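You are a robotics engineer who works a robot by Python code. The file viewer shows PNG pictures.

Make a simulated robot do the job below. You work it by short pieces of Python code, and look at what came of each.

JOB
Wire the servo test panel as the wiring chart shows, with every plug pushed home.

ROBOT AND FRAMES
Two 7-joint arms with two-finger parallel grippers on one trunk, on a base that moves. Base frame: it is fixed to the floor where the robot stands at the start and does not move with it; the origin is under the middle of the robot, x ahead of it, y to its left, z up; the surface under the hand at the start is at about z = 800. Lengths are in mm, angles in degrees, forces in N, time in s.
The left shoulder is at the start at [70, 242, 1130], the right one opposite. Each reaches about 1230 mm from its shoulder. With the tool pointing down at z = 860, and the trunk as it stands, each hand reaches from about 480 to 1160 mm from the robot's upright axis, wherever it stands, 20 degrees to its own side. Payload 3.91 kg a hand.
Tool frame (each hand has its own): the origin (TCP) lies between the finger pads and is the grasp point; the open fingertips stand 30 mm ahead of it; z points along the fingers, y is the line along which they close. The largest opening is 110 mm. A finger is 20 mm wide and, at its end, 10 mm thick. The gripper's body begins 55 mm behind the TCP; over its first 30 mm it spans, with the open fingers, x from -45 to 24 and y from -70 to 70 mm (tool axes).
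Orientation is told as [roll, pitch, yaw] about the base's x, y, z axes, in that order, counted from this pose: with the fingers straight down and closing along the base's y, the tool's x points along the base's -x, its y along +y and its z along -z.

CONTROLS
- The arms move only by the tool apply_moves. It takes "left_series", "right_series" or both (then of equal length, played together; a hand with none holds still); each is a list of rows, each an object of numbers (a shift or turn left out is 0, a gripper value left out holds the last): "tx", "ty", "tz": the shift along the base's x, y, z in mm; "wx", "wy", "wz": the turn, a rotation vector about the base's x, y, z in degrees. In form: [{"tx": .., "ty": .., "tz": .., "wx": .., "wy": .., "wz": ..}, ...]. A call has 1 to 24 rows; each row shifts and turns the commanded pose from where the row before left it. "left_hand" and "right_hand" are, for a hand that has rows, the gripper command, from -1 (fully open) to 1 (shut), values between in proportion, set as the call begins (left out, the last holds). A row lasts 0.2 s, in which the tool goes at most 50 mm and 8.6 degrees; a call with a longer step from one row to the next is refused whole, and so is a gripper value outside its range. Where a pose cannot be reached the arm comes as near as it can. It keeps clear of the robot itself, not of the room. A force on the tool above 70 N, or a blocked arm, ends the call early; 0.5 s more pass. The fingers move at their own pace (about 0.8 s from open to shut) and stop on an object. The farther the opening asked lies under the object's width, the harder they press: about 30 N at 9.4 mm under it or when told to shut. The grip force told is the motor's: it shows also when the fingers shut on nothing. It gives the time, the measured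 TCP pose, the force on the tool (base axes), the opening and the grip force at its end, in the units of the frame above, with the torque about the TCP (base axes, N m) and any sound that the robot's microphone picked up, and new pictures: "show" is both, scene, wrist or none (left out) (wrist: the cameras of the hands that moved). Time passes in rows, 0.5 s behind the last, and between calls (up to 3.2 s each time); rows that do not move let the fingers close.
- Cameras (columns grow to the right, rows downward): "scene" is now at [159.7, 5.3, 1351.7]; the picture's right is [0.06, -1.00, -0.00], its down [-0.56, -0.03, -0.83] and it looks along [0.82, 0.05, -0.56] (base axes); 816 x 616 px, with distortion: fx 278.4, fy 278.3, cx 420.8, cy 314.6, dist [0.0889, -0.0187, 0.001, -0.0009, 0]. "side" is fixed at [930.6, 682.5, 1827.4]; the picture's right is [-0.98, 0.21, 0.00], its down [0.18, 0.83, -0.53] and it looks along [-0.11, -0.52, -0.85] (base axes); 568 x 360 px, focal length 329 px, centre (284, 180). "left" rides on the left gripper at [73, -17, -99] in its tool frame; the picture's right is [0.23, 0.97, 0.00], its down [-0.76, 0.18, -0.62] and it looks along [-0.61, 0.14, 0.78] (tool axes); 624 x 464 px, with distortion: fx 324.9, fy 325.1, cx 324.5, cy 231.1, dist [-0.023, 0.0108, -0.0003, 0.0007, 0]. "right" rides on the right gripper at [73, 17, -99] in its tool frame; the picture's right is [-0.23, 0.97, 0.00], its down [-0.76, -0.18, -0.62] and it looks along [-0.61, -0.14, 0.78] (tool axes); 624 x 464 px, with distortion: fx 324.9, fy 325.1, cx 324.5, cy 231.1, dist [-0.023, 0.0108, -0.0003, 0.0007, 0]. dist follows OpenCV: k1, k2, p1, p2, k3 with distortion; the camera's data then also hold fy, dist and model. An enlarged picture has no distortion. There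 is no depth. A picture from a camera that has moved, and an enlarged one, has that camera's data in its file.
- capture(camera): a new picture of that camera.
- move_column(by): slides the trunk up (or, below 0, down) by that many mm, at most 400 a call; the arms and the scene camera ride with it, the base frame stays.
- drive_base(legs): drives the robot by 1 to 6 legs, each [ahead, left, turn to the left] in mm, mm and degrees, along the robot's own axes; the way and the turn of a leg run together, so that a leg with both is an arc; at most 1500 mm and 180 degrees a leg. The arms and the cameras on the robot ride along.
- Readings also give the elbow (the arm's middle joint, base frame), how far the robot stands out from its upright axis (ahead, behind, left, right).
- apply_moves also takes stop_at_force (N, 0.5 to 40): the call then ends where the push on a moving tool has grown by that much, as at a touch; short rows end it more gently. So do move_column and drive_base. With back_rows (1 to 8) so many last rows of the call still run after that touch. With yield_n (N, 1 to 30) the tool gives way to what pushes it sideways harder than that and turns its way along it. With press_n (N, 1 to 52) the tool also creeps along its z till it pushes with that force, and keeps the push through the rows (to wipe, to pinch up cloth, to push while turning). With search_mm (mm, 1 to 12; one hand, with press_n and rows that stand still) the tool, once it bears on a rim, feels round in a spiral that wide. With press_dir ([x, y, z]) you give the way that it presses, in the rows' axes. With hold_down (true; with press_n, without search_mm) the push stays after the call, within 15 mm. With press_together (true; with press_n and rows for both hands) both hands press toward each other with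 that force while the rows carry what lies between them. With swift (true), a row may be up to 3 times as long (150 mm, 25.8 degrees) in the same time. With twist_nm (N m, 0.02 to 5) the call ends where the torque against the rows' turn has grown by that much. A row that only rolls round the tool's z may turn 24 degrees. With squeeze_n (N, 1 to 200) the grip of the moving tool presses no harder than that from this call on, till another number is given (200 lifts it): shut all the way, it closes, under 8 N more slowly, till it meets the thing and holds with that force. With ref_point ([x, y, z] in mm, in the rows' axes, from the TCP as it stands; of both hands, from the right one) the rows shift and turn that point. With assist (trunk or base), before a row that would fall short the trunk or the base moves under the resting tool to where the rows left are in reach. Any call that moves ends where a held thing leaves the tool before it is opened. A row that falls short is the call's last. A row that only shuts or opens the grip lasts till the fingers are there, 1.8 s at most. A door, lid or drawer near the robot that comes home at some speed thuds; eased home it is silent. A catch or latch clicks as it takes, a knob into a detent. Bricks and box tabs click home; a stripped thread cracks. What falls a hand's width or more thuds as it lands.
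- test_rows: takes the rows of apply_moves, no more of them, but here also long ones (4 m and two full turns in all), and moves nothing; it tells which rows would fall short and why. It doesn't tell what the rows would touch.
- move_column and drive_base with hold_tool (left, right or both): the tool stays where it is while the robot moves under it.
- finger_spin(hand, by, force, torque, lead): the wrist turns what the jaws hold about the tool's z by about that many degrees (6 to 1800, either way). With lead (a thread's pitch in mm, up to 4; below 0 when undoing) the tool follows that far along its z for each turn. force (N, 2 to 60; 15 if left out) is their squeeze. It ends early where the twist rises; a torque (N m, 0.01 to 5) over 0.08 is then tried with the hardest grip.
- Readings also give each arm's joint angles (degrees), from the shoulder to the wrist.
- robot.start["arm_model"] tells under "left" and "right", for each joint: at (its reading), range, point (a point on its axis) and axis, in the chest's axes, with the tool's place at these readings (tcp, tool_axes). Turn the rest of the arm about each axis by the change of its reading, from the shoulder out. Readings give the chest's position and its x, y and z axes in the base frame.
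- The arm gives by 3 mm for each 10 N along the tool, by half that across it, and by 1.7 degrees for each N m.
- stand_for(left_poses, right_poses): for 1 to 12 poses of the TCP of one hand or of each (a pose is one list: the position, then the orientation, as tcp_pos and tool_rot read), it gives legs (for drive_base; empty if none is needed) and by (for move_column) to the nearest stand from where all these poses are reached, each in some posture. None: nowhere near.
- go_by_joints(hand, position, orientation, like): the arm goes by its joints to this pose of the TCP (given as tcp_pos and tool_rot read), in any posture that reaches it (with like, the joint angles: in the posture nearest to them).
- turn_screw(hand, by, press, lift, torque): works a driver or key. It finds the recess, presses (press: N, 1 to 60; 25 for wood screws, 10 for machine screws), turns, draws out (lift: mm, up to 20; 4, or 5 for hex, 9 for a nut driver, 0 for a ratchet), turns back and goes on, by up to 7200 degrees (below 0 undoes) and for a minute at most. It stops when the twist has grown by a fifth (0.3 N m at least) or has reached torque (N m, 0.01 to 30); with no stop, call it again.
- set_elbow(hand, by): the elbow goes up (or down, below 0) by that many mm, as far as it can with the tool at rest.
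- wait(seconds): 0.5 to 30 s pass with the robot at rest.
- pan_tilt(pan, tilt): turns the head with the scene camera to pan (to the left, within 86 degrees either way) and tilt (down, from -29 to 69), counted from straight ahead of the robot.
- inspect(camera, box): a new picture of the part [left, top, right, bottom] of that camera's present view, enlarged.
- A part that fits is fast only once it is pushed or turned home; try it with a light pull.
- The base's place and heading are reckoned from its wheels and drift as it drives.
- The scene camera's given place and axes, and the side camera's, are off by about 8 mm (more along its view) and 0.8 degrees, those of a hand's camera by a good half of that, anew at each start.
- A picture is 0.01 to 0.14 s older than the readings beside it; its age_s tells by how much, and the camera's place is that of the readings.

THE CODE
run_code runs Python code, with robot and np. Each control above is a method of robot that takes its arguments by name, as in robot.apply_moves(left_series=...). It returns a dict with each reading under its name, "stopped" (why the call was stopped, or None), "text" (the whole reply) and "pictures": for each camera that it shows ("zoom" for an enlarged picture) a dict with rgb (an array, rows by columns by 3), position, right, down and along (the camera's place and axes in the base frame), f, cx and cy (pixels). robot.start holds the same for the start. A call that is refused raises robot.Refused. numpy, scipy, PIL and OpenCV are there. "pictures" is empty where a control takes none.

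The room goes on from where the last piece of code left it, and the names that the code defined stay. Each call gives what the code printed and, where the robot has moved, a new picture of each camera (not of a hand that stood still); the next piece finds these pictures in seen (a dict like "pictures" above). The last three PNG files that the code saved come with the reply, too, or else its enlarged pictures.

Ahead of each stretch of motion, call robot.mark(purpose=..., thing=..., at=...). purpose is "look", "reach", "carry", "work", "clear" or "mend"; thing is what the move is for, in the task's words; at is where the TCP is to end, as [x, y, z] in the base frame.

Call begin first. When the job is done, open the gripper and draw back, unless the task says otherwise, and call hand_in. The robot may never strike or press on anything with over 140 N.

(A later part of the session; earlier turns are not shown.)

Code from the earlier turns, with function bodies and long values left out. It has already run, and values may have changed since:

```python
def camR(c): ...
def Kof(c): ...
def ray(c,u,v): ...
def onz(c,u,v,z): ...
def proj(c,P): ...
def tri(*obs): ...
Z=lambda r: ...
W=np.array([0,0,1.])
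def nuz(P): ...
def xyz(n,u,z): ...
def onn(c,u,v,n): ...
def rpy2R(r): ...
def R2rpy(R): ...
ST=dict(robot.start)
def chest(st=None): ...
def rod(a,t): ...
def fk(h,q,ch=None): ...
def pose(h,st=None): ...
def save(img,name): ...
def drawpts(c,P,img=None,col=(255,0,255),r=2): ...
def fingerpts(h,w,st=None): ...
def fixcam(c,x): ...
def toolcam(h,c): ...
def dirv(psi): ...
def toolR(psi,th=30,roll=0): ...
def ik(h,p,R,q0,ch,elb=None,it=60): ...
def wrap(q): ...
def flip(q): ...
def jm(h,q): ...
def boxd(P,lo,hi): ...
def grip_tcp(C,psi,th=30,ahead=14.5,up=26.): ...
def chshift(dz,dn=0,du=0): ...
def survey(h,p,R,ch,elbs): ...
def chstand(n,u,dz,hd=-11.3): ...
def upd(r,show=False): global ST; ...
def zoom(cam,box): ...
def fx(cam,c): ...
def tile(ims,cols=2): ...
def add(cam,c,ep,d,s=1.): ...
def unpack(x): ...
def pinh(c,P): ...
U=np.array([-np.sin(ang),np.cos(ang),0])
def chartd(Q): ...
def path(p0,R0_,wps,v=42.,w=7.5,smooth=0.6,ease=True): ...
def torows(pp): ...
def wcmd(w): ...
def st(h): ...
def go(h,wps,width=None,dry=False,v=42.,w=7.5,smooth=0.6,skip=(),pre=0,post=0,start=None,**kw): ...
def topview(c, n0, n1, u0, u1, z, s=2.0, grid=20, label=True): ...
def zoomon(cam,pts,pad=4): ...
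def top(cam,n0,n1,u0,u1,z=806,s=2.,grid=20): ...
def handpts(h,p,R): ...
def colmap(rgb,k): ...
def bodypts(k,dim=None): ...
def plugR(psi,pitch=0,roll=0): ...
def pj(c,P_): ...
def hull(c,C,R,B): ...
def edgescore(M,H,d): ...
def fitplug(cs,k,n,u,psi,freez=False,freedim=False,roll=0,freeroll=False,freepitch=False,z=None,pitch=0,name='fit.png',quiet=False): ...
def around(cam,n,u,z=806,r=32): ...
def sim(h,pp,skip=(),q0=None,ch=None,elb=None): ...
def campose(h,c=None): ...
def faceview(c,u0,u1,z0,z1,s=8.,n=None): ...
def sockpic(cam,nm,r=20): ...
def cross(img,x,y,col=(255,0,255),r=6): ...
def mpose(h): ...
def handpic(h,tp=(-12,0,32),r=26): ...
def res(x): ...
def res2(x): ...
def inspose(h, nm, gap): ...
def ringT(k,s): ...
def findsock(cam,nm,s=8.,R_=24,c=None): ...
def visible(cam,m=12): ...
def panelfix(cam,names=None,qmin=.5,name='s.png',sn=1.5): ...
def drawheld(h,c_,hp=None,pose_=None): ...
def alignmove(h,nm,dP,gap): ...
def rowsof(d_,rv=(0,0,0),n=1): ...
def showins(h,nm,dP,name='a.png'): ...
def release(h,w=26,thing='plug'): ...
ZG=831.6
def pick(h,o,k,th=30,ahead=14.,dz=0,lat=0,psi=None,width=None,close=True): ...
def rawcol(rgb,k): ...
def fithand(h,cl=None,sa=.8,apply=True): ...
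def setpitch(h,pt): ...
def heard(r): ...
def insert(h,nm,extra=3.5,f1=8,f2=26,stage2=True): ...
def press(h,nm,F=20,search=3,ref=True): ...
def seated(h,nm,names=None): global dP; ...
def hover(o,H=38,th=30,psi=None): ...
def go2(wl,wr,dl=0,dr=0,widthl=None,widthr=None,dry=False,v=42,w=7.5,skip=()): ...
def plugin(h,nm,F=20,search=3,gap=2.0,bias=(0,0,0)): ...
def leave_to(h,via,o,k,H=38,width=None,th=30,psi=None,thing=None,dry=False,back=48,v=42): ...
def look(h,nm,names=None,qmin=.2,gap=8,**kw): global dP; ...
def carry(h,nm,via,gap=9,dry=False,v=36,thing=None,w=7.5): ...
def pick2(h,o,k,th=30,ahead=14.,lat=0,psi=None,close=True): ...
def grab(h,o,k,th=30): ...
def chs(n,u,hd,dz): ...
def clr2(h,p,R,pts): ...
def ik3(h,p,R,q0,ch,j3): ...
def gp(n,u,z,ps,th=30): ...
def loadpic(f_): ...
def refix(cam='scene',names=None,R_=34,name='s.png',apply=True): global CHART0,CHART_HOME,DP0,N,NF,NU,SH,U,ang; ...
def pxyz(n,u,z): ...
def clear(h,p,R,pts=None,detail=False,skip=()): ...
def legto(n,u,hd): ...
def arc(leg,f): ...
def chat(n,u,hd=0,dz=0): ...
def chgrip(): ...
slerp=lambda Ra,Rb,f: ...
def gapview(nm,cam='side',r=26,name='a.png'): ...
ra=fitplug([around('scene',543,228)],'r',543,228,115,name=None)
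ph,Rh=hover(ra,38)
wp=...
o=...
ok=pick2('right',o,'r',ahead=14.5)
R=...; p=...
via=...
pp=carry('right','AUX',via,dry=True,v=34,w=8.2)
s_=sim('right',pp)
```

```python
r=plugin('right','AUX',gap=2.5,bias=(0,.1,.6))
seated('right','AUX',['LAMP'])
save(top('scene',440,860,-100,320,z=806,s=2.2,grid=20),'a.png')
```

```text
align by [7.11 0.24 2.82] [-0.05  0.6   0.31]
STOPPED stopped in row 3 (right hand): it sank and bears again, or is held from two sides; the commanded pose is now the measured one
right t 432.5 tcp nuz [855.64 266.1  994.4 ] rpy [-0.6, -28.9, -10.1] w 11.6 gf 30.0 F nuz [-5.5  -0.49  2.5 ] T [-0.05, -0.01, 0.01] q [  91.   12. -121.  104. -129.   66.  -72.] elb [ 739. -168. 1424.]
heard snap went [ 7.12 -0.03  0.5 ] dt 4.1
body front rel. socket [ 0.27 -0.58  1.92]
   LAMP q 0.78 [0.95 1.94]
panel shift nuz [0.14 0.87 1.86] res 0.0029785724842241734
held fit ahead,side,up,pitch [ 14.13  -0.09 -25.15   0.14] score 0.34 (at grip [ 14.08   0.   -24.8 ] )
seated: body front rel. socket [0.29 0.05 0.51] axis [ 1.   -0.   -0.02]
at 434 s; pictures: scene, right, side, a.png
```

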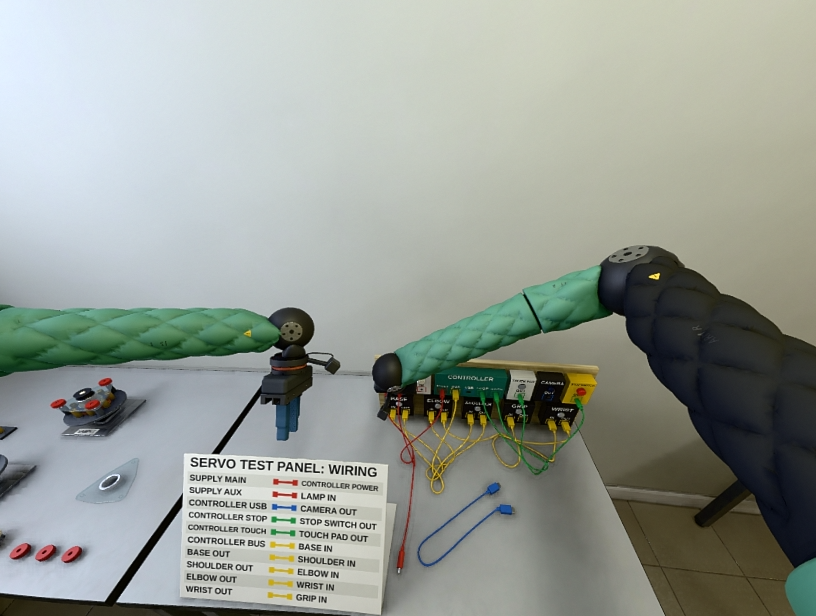

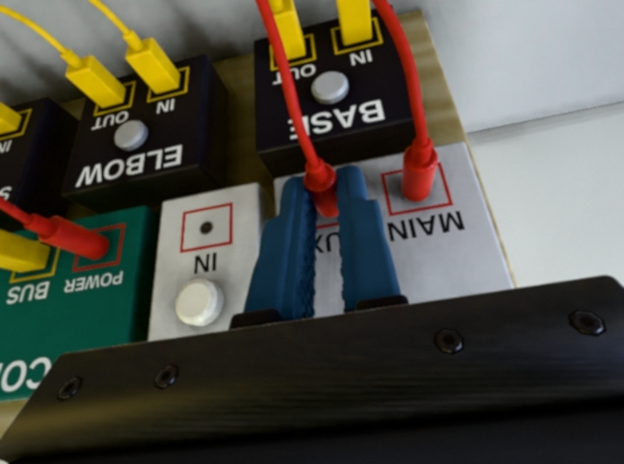

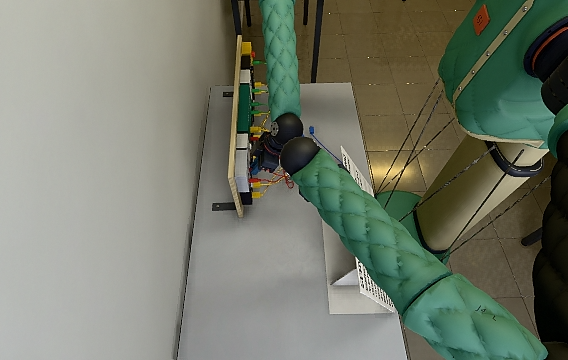

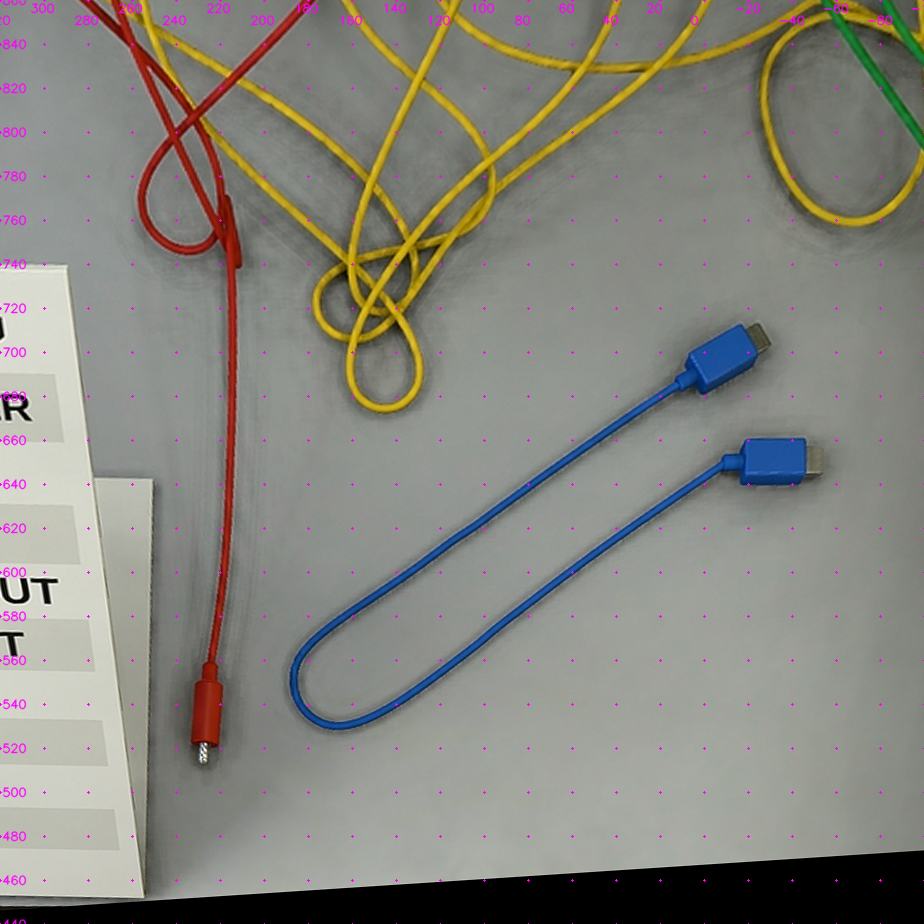

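```python
rb=fitplug([around('scene',536,226)],'r',536,226,177,name='a.png');rb['psi']-=360
for th in (30,34):
  for ps in (-183,-190,-195):
    t=np.radians(th);ah=14.5+(30*np.sin(t)+10*np.cos(t)-23.66);pg=rb['C']-dirv(ps)*ah;pg[2]=ZG;Rt=toolR(ps,th)
    print(th,ps,nuz(pg),[clear('right',q_,Rt,None,True)['chart'] for q_ in (pg,pg+W*16,pg-42*Rt[:,2],pg-42*Rt[:,2]-U*40)])
th=34;ps=-192;t=np.radians(th);ah=14.5+(30*np.sin(t)+10*np.cos(t)-23.66);pg=rb['C']-dirv(ps)*ah;pg[2]=ZG;Rt=toolR(ps,th);ph=pg-40*Rt[:,2]
p,R=campose('right')
wp=[(p-48*R[:,2],R),(xyz(780,190,1035),toolR(-25)),(xyz(700,110,980),toolR(-85)),(xyz(630,120,915),toolR(-150,32)),(xyz(590,170,885),Rt),(ph,Rt)]
pp=go('right',wp,dry=True,start=(p,R),w=8.2)
```

```text
plug r n,u,psi,z [535.3 225.7 175.8 806.5] dim [27.4 13.  13. ] roll,pitch [0. 0.] score 0.62
30 -183 [549.76 224.99 831.6 ] [(25, 'hand'), (17, 'hand'), (25, 'hand'), (27, 'hand')]
30 -190 [549.56 223.23 831.6 ] [(28, 'hand'), (20, 'hand'), (28, 'hand'), (34, 'hand')]
30 -195 [549.28 222.   831.6 ] [(30, 'hand'), (22, 'hand'), (30, 'hand'), (39, 'hand')]
34 -183 [551.16 224.92 831.6 ] [(30, 'hand'), (22, 'hand'), (33, 'hand'), (35, 'hand')]
34 -190 [550.94 222.99 831.6 ] [(33, 'hand'), (25, 'hand'), (36, 'hand'), (42, 'hand')]
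34 -195 [550.64 221.63 831.6 ] [(35, 'hand'), (27, 'hand'), (38, 'hand'), (47, 'hand')]
28 rows {'q': [56.0, 27.0, -98.0, 109.0, -92.0, 76.0, 92.0], 'elbow': [615.0, -290.0, 1147.0], 'clear': {'chart': (36, 'hand', 27), 'panel': (38, 'hand', 0)}, 'jm': (14, 6, 13), 'err': 0.0} | every row is in reach
at 434 s; pictures: scene, side, a.png
```

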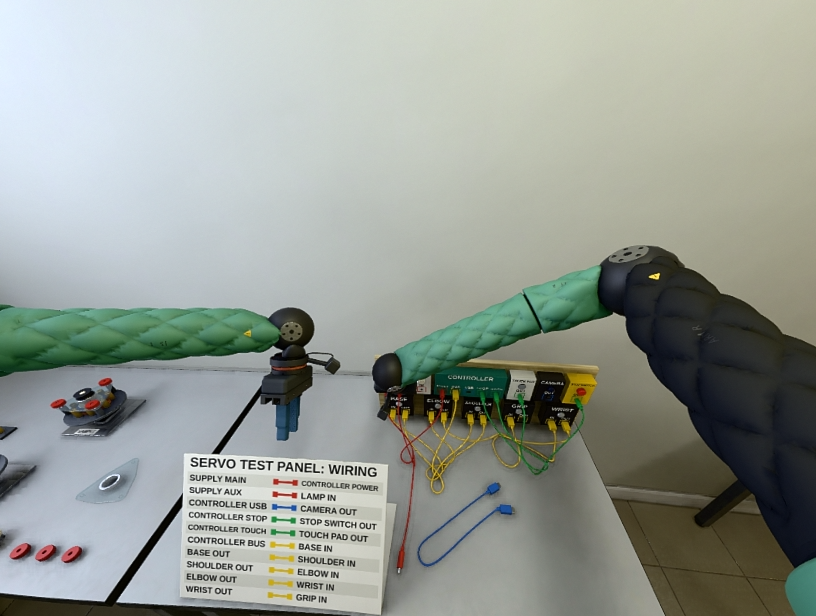

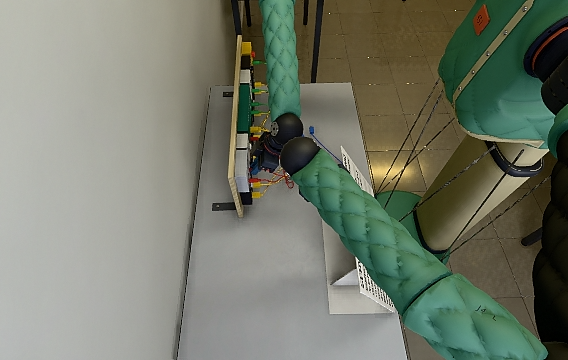

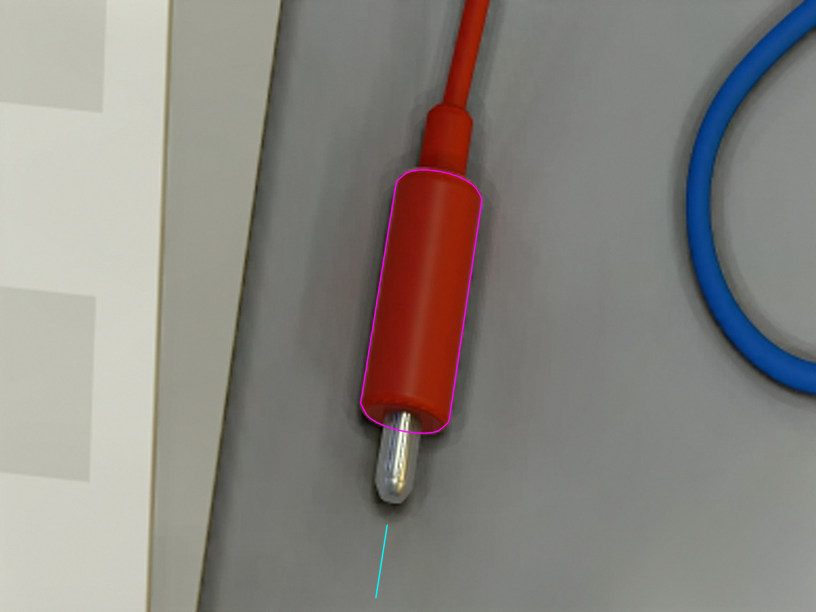

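```python
th=32;ps=-189;t=np.radians(th);ah=14.5+(30*np.sin(t)+10*np.cos(t)-23.66);pg=rb['C']-dirv(ps)*ah;pg[2]=ZG;Rt=toolR(ps,th);ph=pg-40*Rt[:,2]
wp=[(p-48*R[:,2],R),(xyz(780,190,1035),toolR(-25)),(xyz(700,110,985),toolR(-85)),(xyz(630,120,920),toolR(-150,32)),(xyz(590,175,885),toolR(-183,32)),(ph,Rt)]
pp=go('right',wp,dry=True,start=(p,R),w=8.2);s_=sim('right',pp)
if s_['jm'][0]>=5 and s_['clear']['chart'][0]>24:
    release('right',23,thing='red lead plug in SUPPLY AUX')
    robot.mark(purpose='reach',thing='red lead plug',at=pg.tolist())
    r=go('right',wp,start=campose('right'),w=8.2)
    o=fitplug([around('right',rb['n'],rb['u'])],'r',rb['n'],rb['u'],rb['psi'])
    save(top('right',500,600,190,280,z=803,s=7,grid=10),'a.png')
```

```text
26 rows {'q': [56.0, 26.0, -99.0, 109.0, -94.0, 77.0, 91.0], 'elbow': [620.0, -282.0, 1150.0], 'clear': {'chart': (31, 'hand', 25), 'panel': (39, 'hand', 0)}, 'jm': (14, 6, 12), 'err': 0.0} | every row is in reach
right t 441.3 tcp nuz [569.99 218.85 867.8 ] rpy [0.5, -32.5, 160.6] w 23.5 gf 0.1 F nuz [ 0.09 -0.49 -0.7 ] T [-0.02, 0.0, -0.03] q [  59.   26. -101.  109.  -92.   75.   91.] elb [ 631. -284. 1159.]
plug r n,u,psi,z [ 535.5  223.1 -184.2  806.5] dim [27.4 13.  13. ] roll,pitch [0. 0.] score 0.55
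at 441 s; pictures: scene, right, side, fit.png, a.png
```

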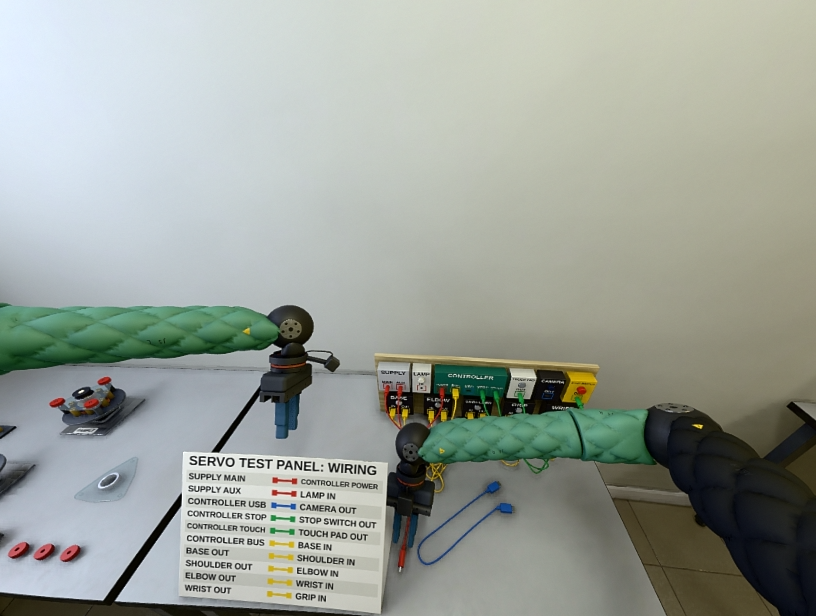

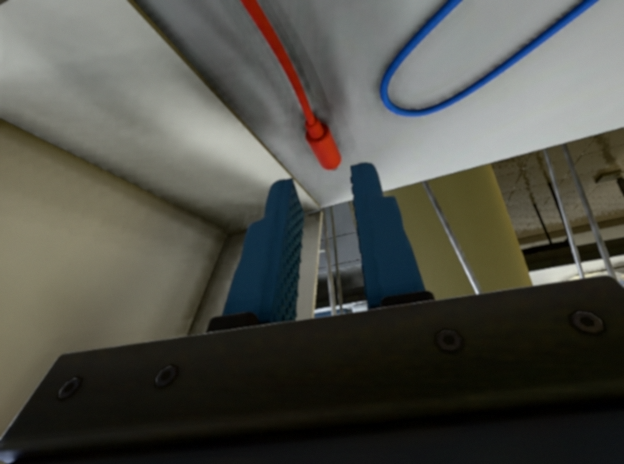

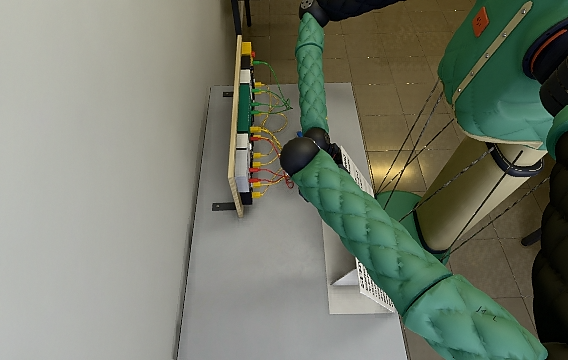

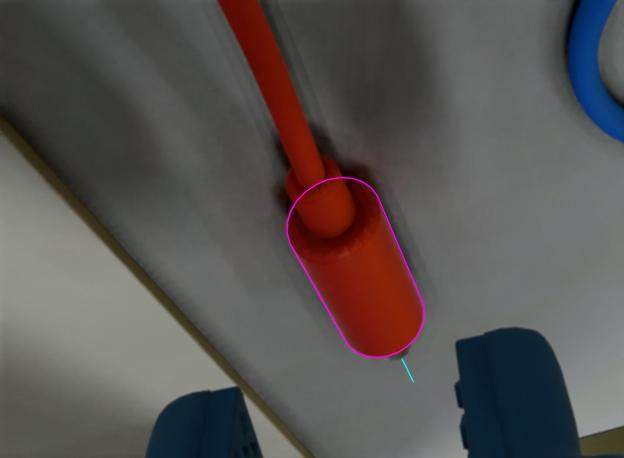

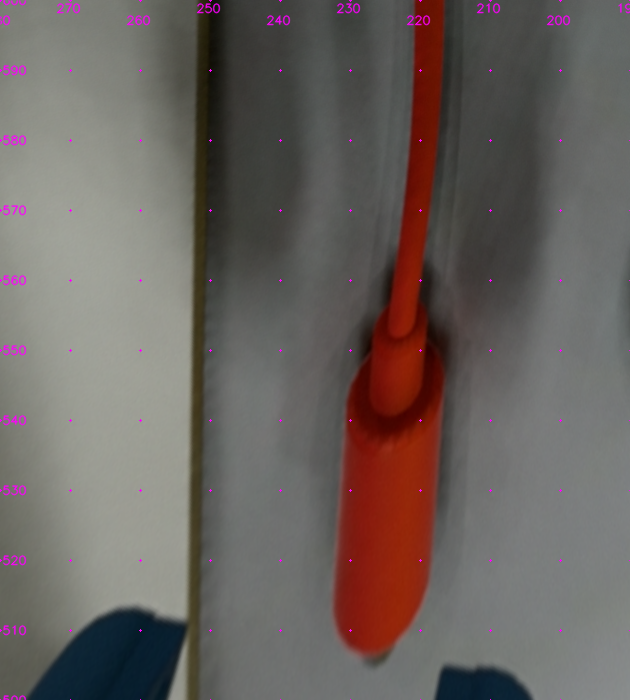

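```python
ok=pick2('right',o,'r',th=32,ahead=14.5,psi=-188)
if ok and 10<ST['right_width']<13.5:
    fithand('right');p,R=campose('right')
    via=[(p-42*R[:,2],R),(xyz(592,170,888),toolR(-180,32)),(xyz(632,118,922),toolR(-148,32)),(xyz(700,110,980),toolR(-85,32)),(xyz(790,178,1003),toolR(-10,32))]
    pp=carry('right','LAMP',via,dry=True,v=34,w=8.2);s_=sim('right',pp)
    if s_['jm'][0]>=5 and s_['clear']['chart'][0]>24:
        r=carry('right','LAMP',via,v=34,w=8.2);look('right','LAMP',names=['LAMP','USB'])
```

```text
STOPPED stopped in row 9 (right hand): the force on the tool changed by as much as was asked; the commanded pose now lies on the row's line, as far along as the tool got
right t 444.2 tcp nuz [550.46 224.56 830.  ] rpy [-0.1, -32.2, 161.3] w 23.5 gf 0.1 F nuz [0.09 0.63 2.2 ] T [-0.01, 0.01, 0.01] q [  57.   25. -103.  107.  -95.   73.   90.] elb [ 621. -271. 1142.]
right t 445.0 tcp nuz [550.71 224.3  830.  ] rpy [0.0, -32.3, 161.2] w 11.2 gf 29.3 F nuz [-0.05 -0.82  0.1 ] T [-0.01, -0.01, 0.0] q [  57.   25. -103.  107.  -95.   73.   90.] elb [ 621. -271. 1142.]
in hand (ahead, side, up) [ 15.6    0.   -23.55]
held fit ahead,side,up,pitch [ 15.72  -0.12 -25.37   0.19] score 0.30 (at grip [ 15.6    0.   -23.55] )
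27 rows {'q': [95.0, 18.0, -127.0, 112.0, -135.0, 64.0, -66.0], 'elbow': [729.0, -210.0, 1449.0], 'clear': {'chart': (32, 'hand', 0), 'panel': (41, 'hand', 26), 'table': (62, 'cam', 0)}, 'jm': (14, 6, 12), 'err': 0.0} | every row is in reach
right t 451.3 tcp nuz [832.77 201.68 996.  ] rpy [-0.3, -31.5, -9.8] w 11.2 gf 30.0 F nuz [ 0.15 -0.28  0.4 ] T [0.0, 0.0, -0.02] q [  95.   17. -126.  112. -135.   64.  -66.] elb [ 727. -215. 1444.]
reading offset [ 0.42 -0.6  -0.5 ]
held fit ahead,side,up,pitch [ 15.56  -0.07 -25.55   0.92] score 0.34 (at grip [ 15.6    0.   -23.55] )
   LAMP q 0.12 [0.08 0.64]
   USB q 0.87 [0.59 0.87]
panel shift [0.26 0.23 0.72]
align by [ 7.87  0.72 -0.59] [ 0.29  0.27 -0.39]
at 451 s; pictures: scene, right, side, s.png, a.png
```

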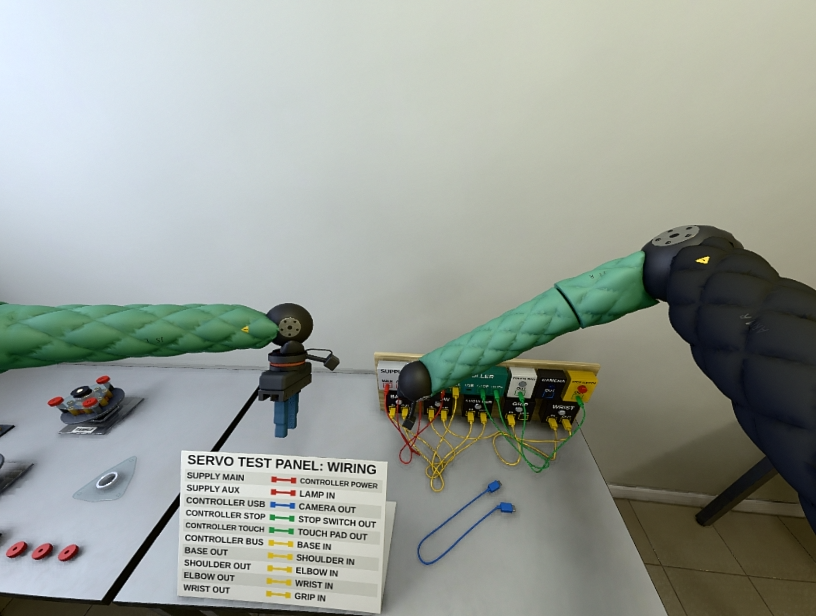

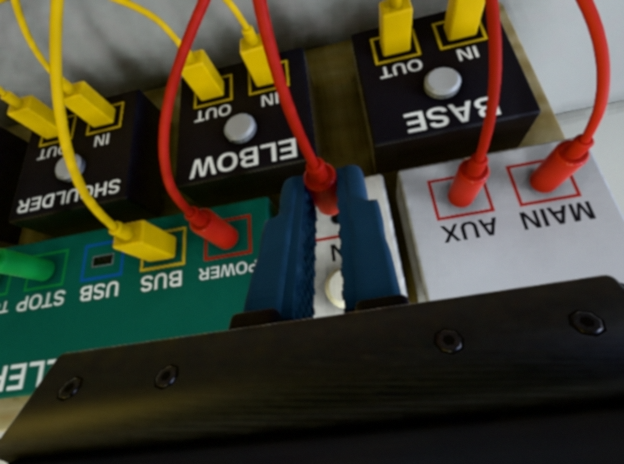

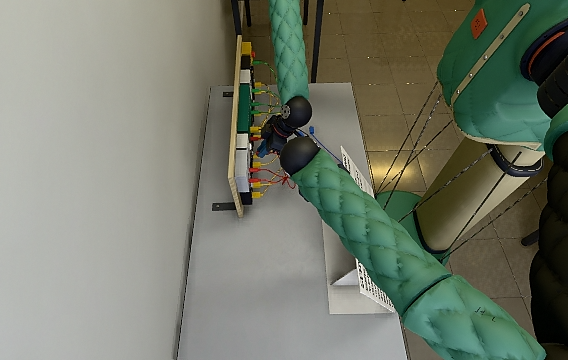

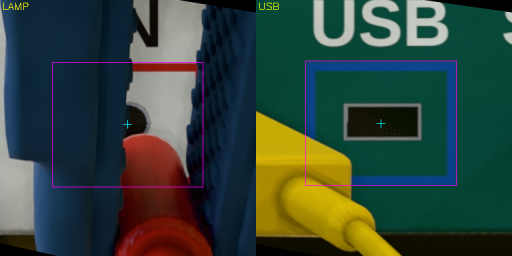

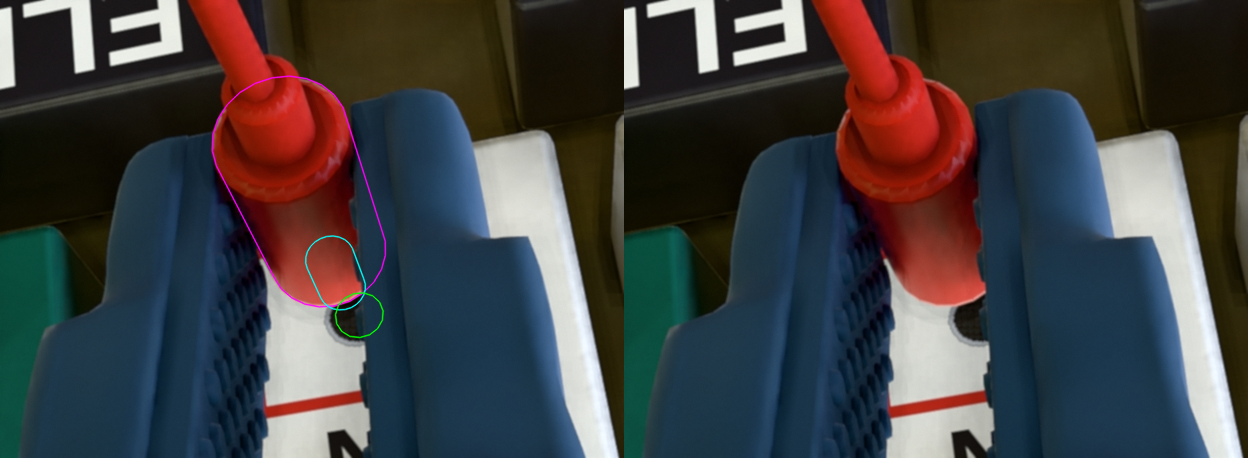

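```python
r=plugin('right','LAMP',gap=2.5,bias=(0,-.3,.6))
seated('right','LAMP',['USB'])
c_=gapview('AUX',r=70,name='c.png')
ba=fitplug([around('scene',696,-9)],'b',696,-9,-58,name='a.png');bb=fitplug([around('scene',650,-31)],'b',650,-31,-90,name='b.png')
```

```text
align by [7.37 0.42 0.01] [ 0.29  0.27 -0.39]
STOPPED stopped in row 3 (right hand): it sank and bears again, or is held from two sides; the commanded pose is now the measured one
right t 456.0 tcp nuz [854.66 201.49 994.5 ] rpy [0.1, -30.2, -10.5] w 11.2 gf 30.2 F nuz [-2.42  0.48  1.  ] T [-0.01, 0.01, 0.0] q [  95.   18. -126.  109. -132.   62.  -69.] elb [ 728. -213. 1448.]
heard snap went [ 6.96 -0.26  0.5 ] dt 4.1
body front rel. socket [0.31 0.49 0.66]
   USB q 0.85 [1.16 1.03]
panel shift nuz [0.15 0.99 0.95] res 0.002849279835430707
held fit ahead,side,up,pitch [ 15.55  -0.13 -25.54   0.83] score 0.34 (at grip [ 15.6    0.   -23.55] )
seated: body front rel. socket [ 0.41 -0.33  0.43] axis [ 1.    0.   -0.02]
plug b n,u,psi,z [696.   -7.7 -60.3 806.5] dim [27.  16.6 13. ] roll,pitch [0. 0.] score 0.6
plug b n,u,psi,z [649.6 -31.1 -89.7 806.5] dim [27.  16.6 13. ] roll,pitch [0. 0.] score 0.63
at 456 s; pictures: scene, right, side, c.png, a.png, b.png
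```

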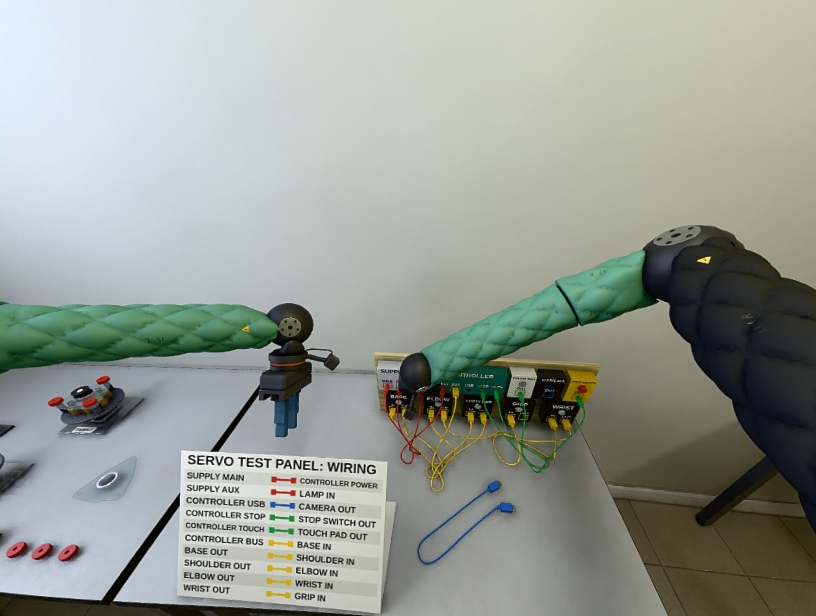

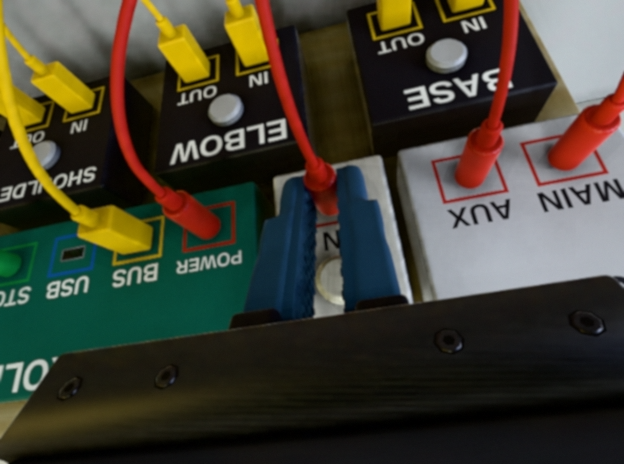

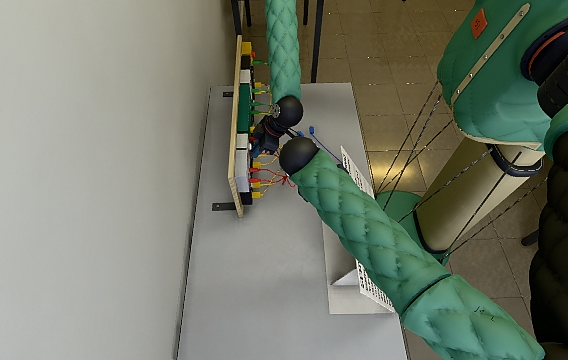

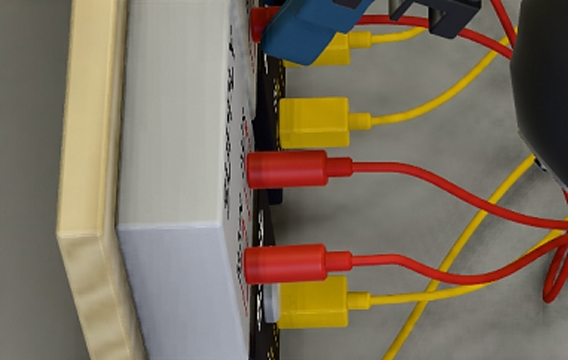

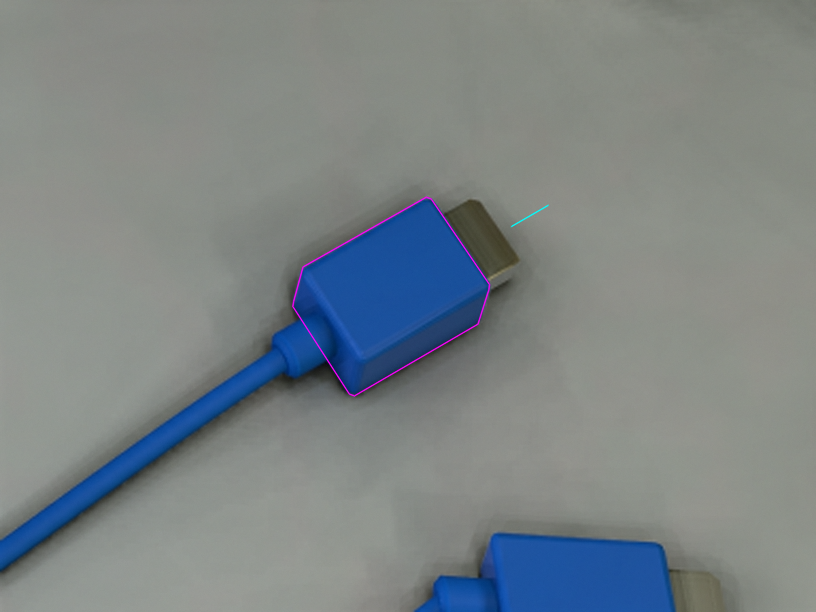

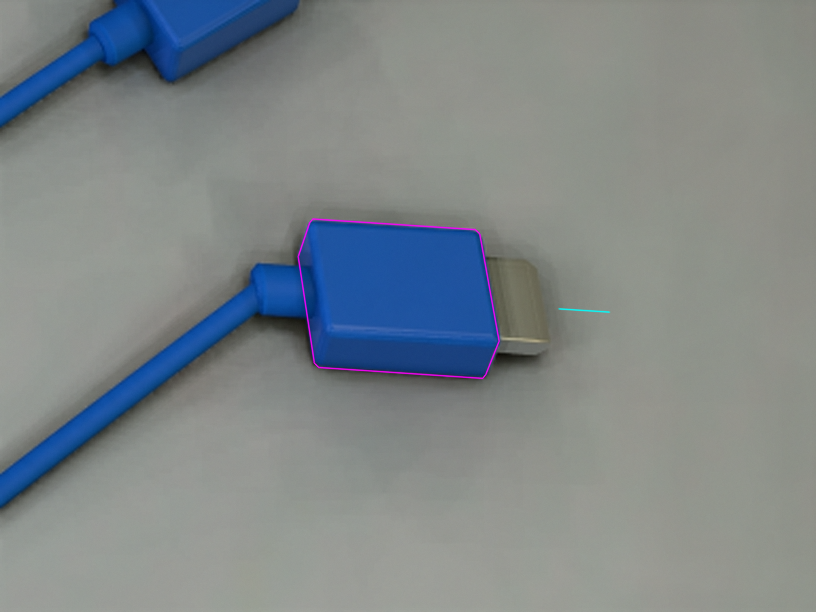

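```python
via=[(xyz(765,130,1030),toolR(-18)),(xyz(700,30,940),toolR(-52))]
pp=leave_to('right',via,ba,'b',dry=True);s_=sim('right',pp)
if s_['jm'][0]>=5:
    release('right',30,thing='red lead plug in LAMP IN')
    r=leave_to('right',via,ba,'b')
    o=fitplug([around('right',ba['n'],ba['u'])],'b',ba['n'],ba['u'],ba['psi'])
```

```text
12 rows {'q': [81.0, 30.0, -128.0, 119.0, -131.0, 87.0, -16.0], 'elbow': [678.0, -325.0, 1322.0], 'clear': {'chart': (48, 'cam', 4), 'panel': (39, 'hand', 0)}, 'jm': (19, 3, 10), 'err': 0.0} | every row is in reach
right t 460.0 tcp nuz [691.19   5.66 870.  ] rpy [0.1, -30.3, -70.7] w 30.5 gf 0.1 F nuz [-0.35  0.24 -0.5 ] T [0.02, 0.0, -0.01] q [  80.   30. -128.  118. -132.   87.  -16.] elb [ 674. -322. 1320.]
plug b n,u,psi,z [698.2  -6.2 -60.6 806.5] dim [27.  16.6 13. ] roll,pitch [0. 0.] score 0.57
at 460 s; pictures: scene, right, side, fit.png
```

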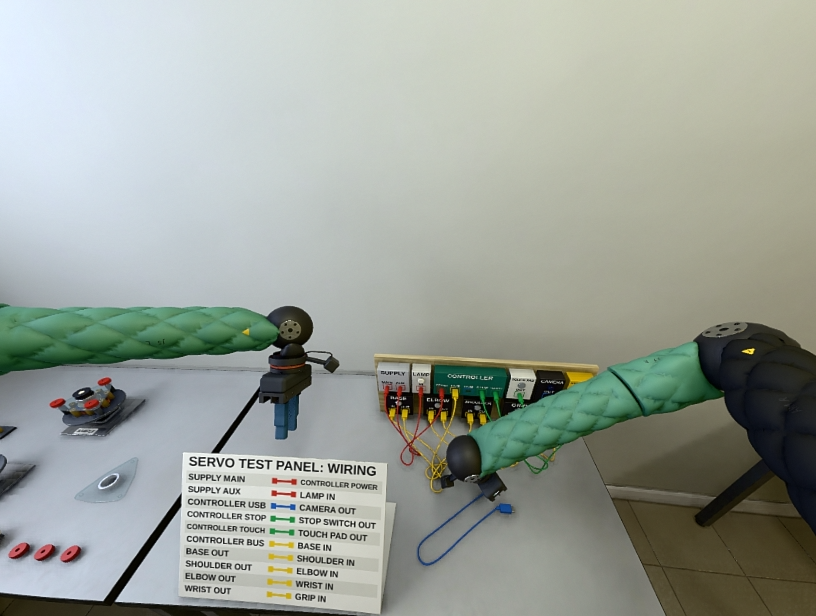

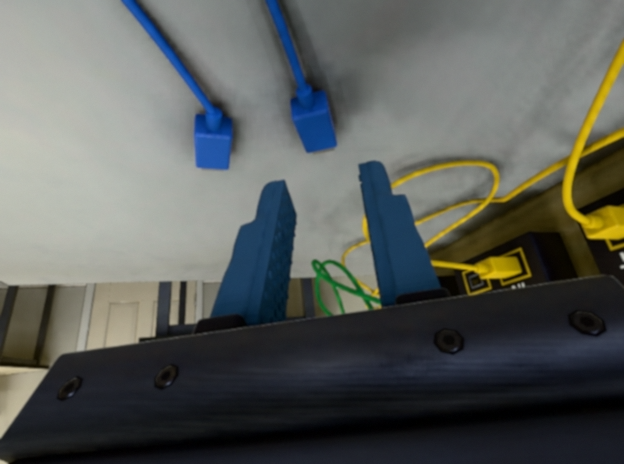

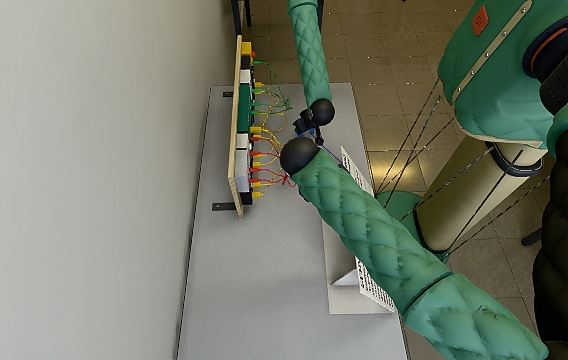

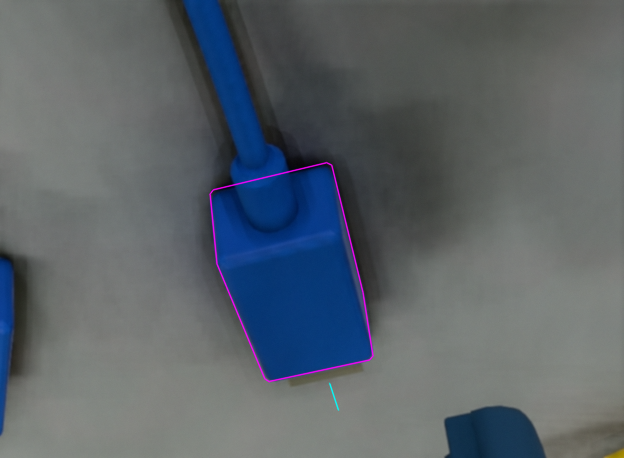

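```python
pick('right',o,'b',ahead=15.3)
if 14<ST['right_width']<18:
    p,R=campose('right')
    via=[(p+W*35,R),(xyz(735,30,950),toolR(-28)),(xyz(790,56,992),toolR(-2))]
    pp=carry('right','USB',via,dry=True,v=32);s_=sim('right',pp)
    if s_['jm'][0]>=5:
        r=carry('right','USB',via,v=32);look('right','USB')
```

```text
right t 461.3 tcp nuz [689.21   5.91 832.3 ] rpy [0.0, -30.3, -71.1] w 30.5 gf 0.1 F nuz [-0.04  0.2  -0.3 ] T [-0.02, -0.03, -0.01] q [  77.   29. -129.  114. -134.   85.  -16.] elb [ 674. -316. 1300.]
right t 462.1 tcp nuz [689.44   5.75 832.2 ] rpy [-0.1, -30.3, -71.0] w 15.9 gf 29.8 F nuz [0.16 0.23 0.  ] T [0.0, -0.01, 0.01] q [  77.   29. -129.  114. -134.   85.  -16.] elb [ 672. -316. 1298.]
in hand (ahead, side, up) [ 14.81   0.   -25.99]
12 rows {'q': [100.0, 30.0, -135.0, 118.0, -139.0, 56.0, -68.0], 'elbow': [684.0, -322.0, 1490.0], 'clear': {'panel': (39, 'hand', 11)}, 'jm': (12, 3, 8), 'err': 0.0} | every row is in reach
right t 465.1 tcp nuz [833.29  59.9  993.1 ] rpy [0.1, -29.9, -10.6] w 15.9 gf 29.8 F nuz [ 0.17 -0.38  0.  ] T [0.01, 0.01, 0.03] q [  94.   33. -128.  117. -140.   61.  -74.] elb [ 671. -354. 1442.]
reading offset [ 0.22  0.59 -0.74]
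held fit ahead,side,up,pitch [ 15.06   0.14 -27.19  -1.4 ] score 0.34 (at grip [ 14.81   0.   -25.99] )
   USB q 0.35 [1.75 1.11]
   GRIP_OUT q 0.50 [2.88 1.84]
panel shift [0.43 1.72 0.91]
align by [ 7.2  -0.36  2.13] [-0.11 -1.68  0.17]
at 465 s; pictures: scene, right, side, s.png, a.png
```

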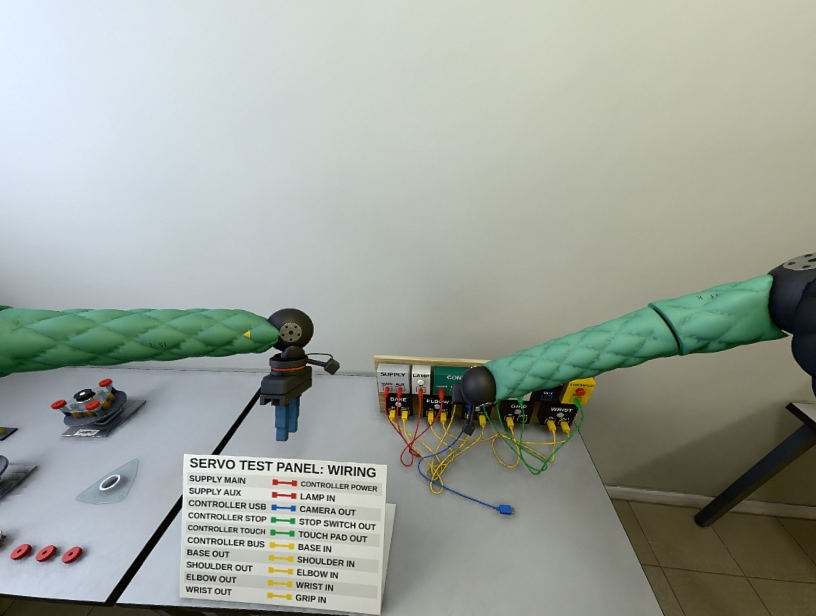

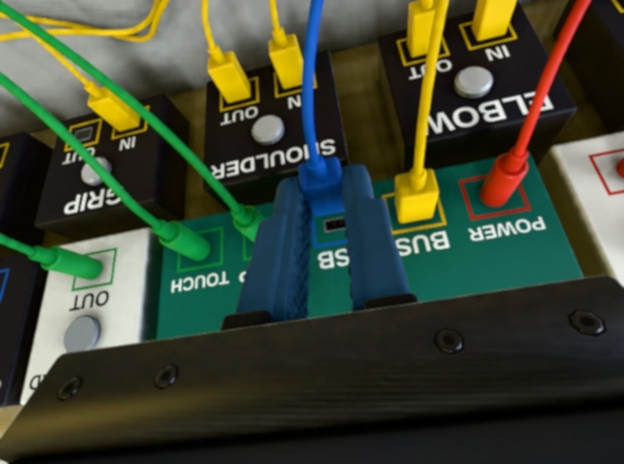

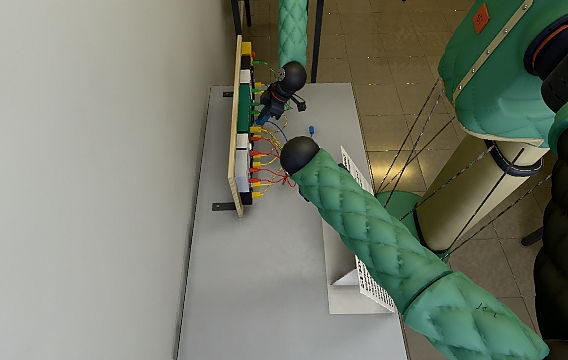

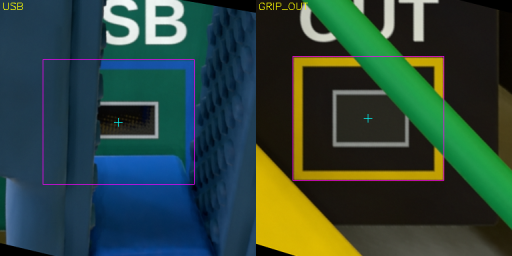

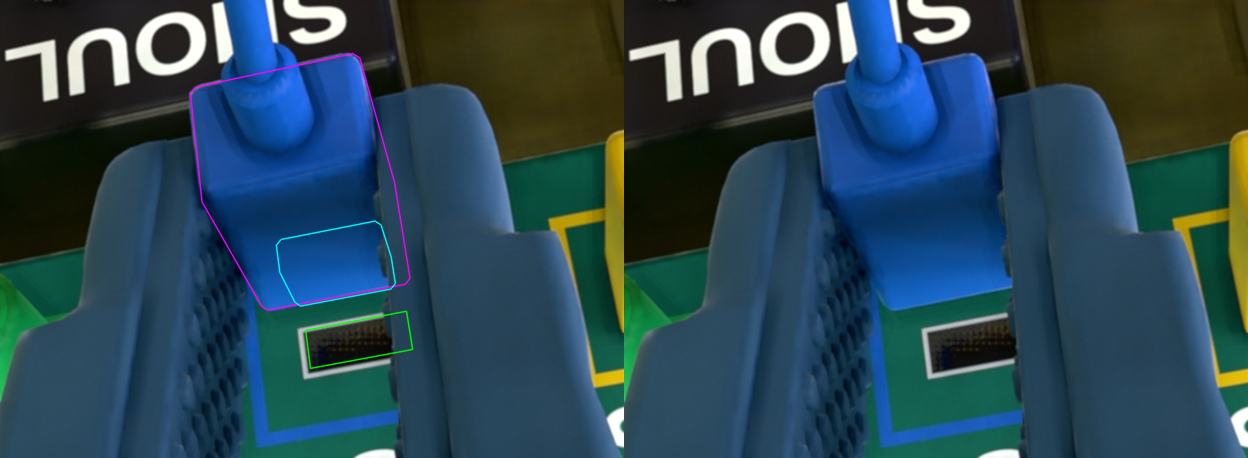

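```python
setpitch('right',-.7)
r=plugin('right','USB',gap=2.5,bias=(0,0,.6))
fithand('right');c_=gapview('USB',r=60,name='c.png')
bb=fitplug([around('scene',651,-29)],'b',651,-29,-98,name='b.png')
```

```text
align by [ 7.03 -0.36  3.09] [-0.11 -0.97  0.17]
STOPPED stopped in row 3 (right hand): it sank and bears again, or is held from two sides; the commanded pose is now the measured one
right t 469.8 tcp nuz [851.81  59.19 997.1 ] rpy [0.0, -29.5, -10.0] w 15.9 gf 30.1 F nuz [-3.32 -0.2   2.4 ] T [-0.02, -0.02, 0.01] q [  95.   33. -127.  115. -138.   59.  -77.] elb [ 672. -351. 1447.]
heard snap went [ 7.06 -0.24  0.6 ] dt 3.9
body front rel. socket [-2.24  0.17  0.35]
held fit ahead,side,up,pitch [ 15.09   0.13 -27.22  -1.06] score 0.35 (at grip [ 14.81   0.   -25.99] )
plug b n,u,psi,z [649.9 -32.  -90.2 806.5] dim [27.  16.6 13. ] roll,pitch [0. 0.] score 0.63
at 470 s; pictures: scene, right, side, c.png, b.png
```

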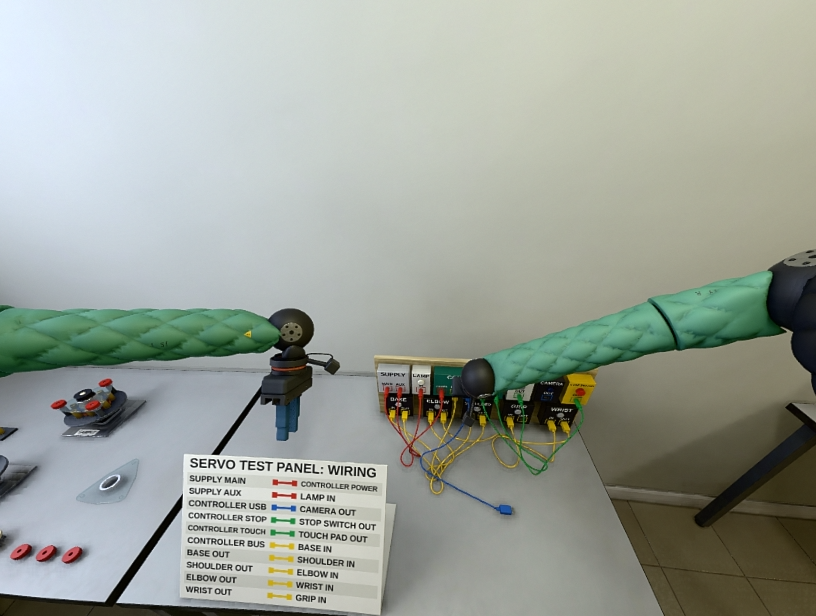

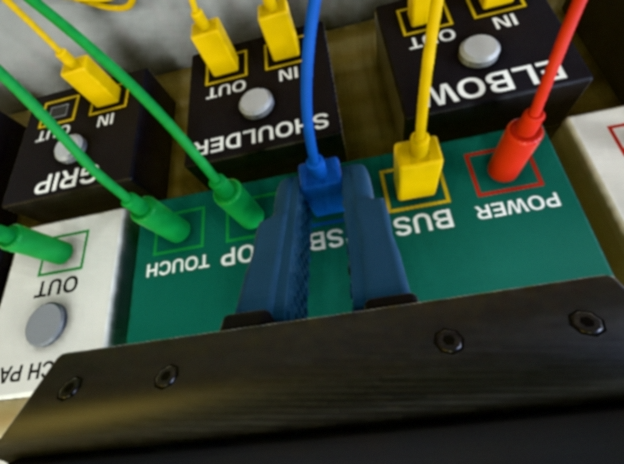

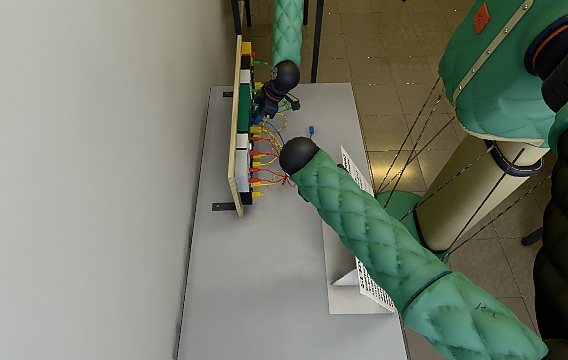

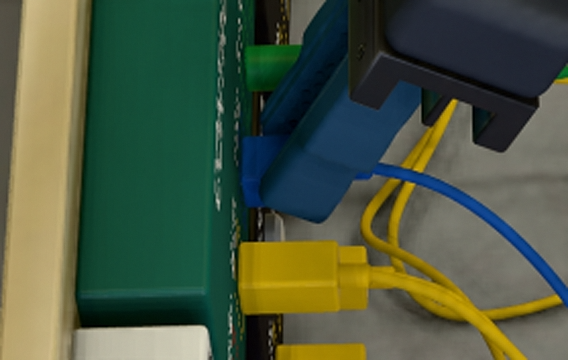

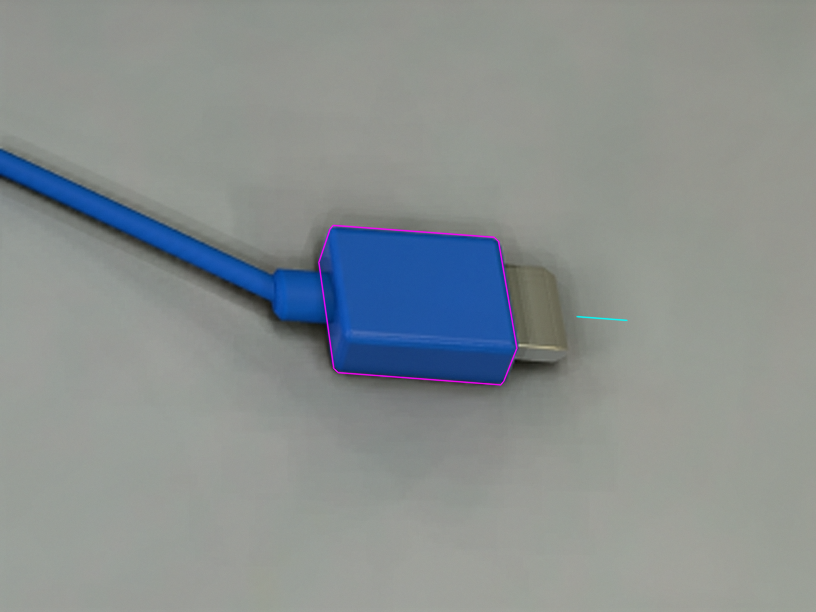

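```python
via=[(xyz(755,30,1025),toolR(-25)),(xyz(670,-10,940),toolR(-75))]
pp=leave_to('right',via,bb,'b',dry=True);s_=sim('right',pp)
if s_['jm'][0]>=5:
    release('right',27,thing='blue lead plug in CONTROLLER USB')
    r=leave_to('right',via,bb,'b')
    o=fitplug([around('right',bb['n'],bb['u'])],'b',bb['n'],bb['u'],bb['psi'])
```

```text
16 rows {'q': [72.0, 36.0, -118.0, 118.0, -122.0, 95.0, 3.0], 'elbow': [633.0, -368.0, 1272.0], 'clear': {'panel': (42, 'hand', 0)}, 'jm': (17, 4, 5), 'err': 0.0} | every row is in reach
right t 474.6 tcp nuz [650.48 -17.58 869.3 ] rpy [0.2, -30.5, -100.4] w 27.0 gf 0.1 F nuz [ 1.48 -0.85 -0.5 ] T [0.02, -0.01, 0.01] q [  71.   35. -118.  116. -123.   95.    3.] elb [ 632. -366. 1270.]
plug b n,u,psi,z [650.8 -30.7 -91.3 806.5] dim [27.  16.6 13. ] roll,pitch [0. 0.] score 0.53
at 475 s; pictures: scene, right, side, fit.png
```

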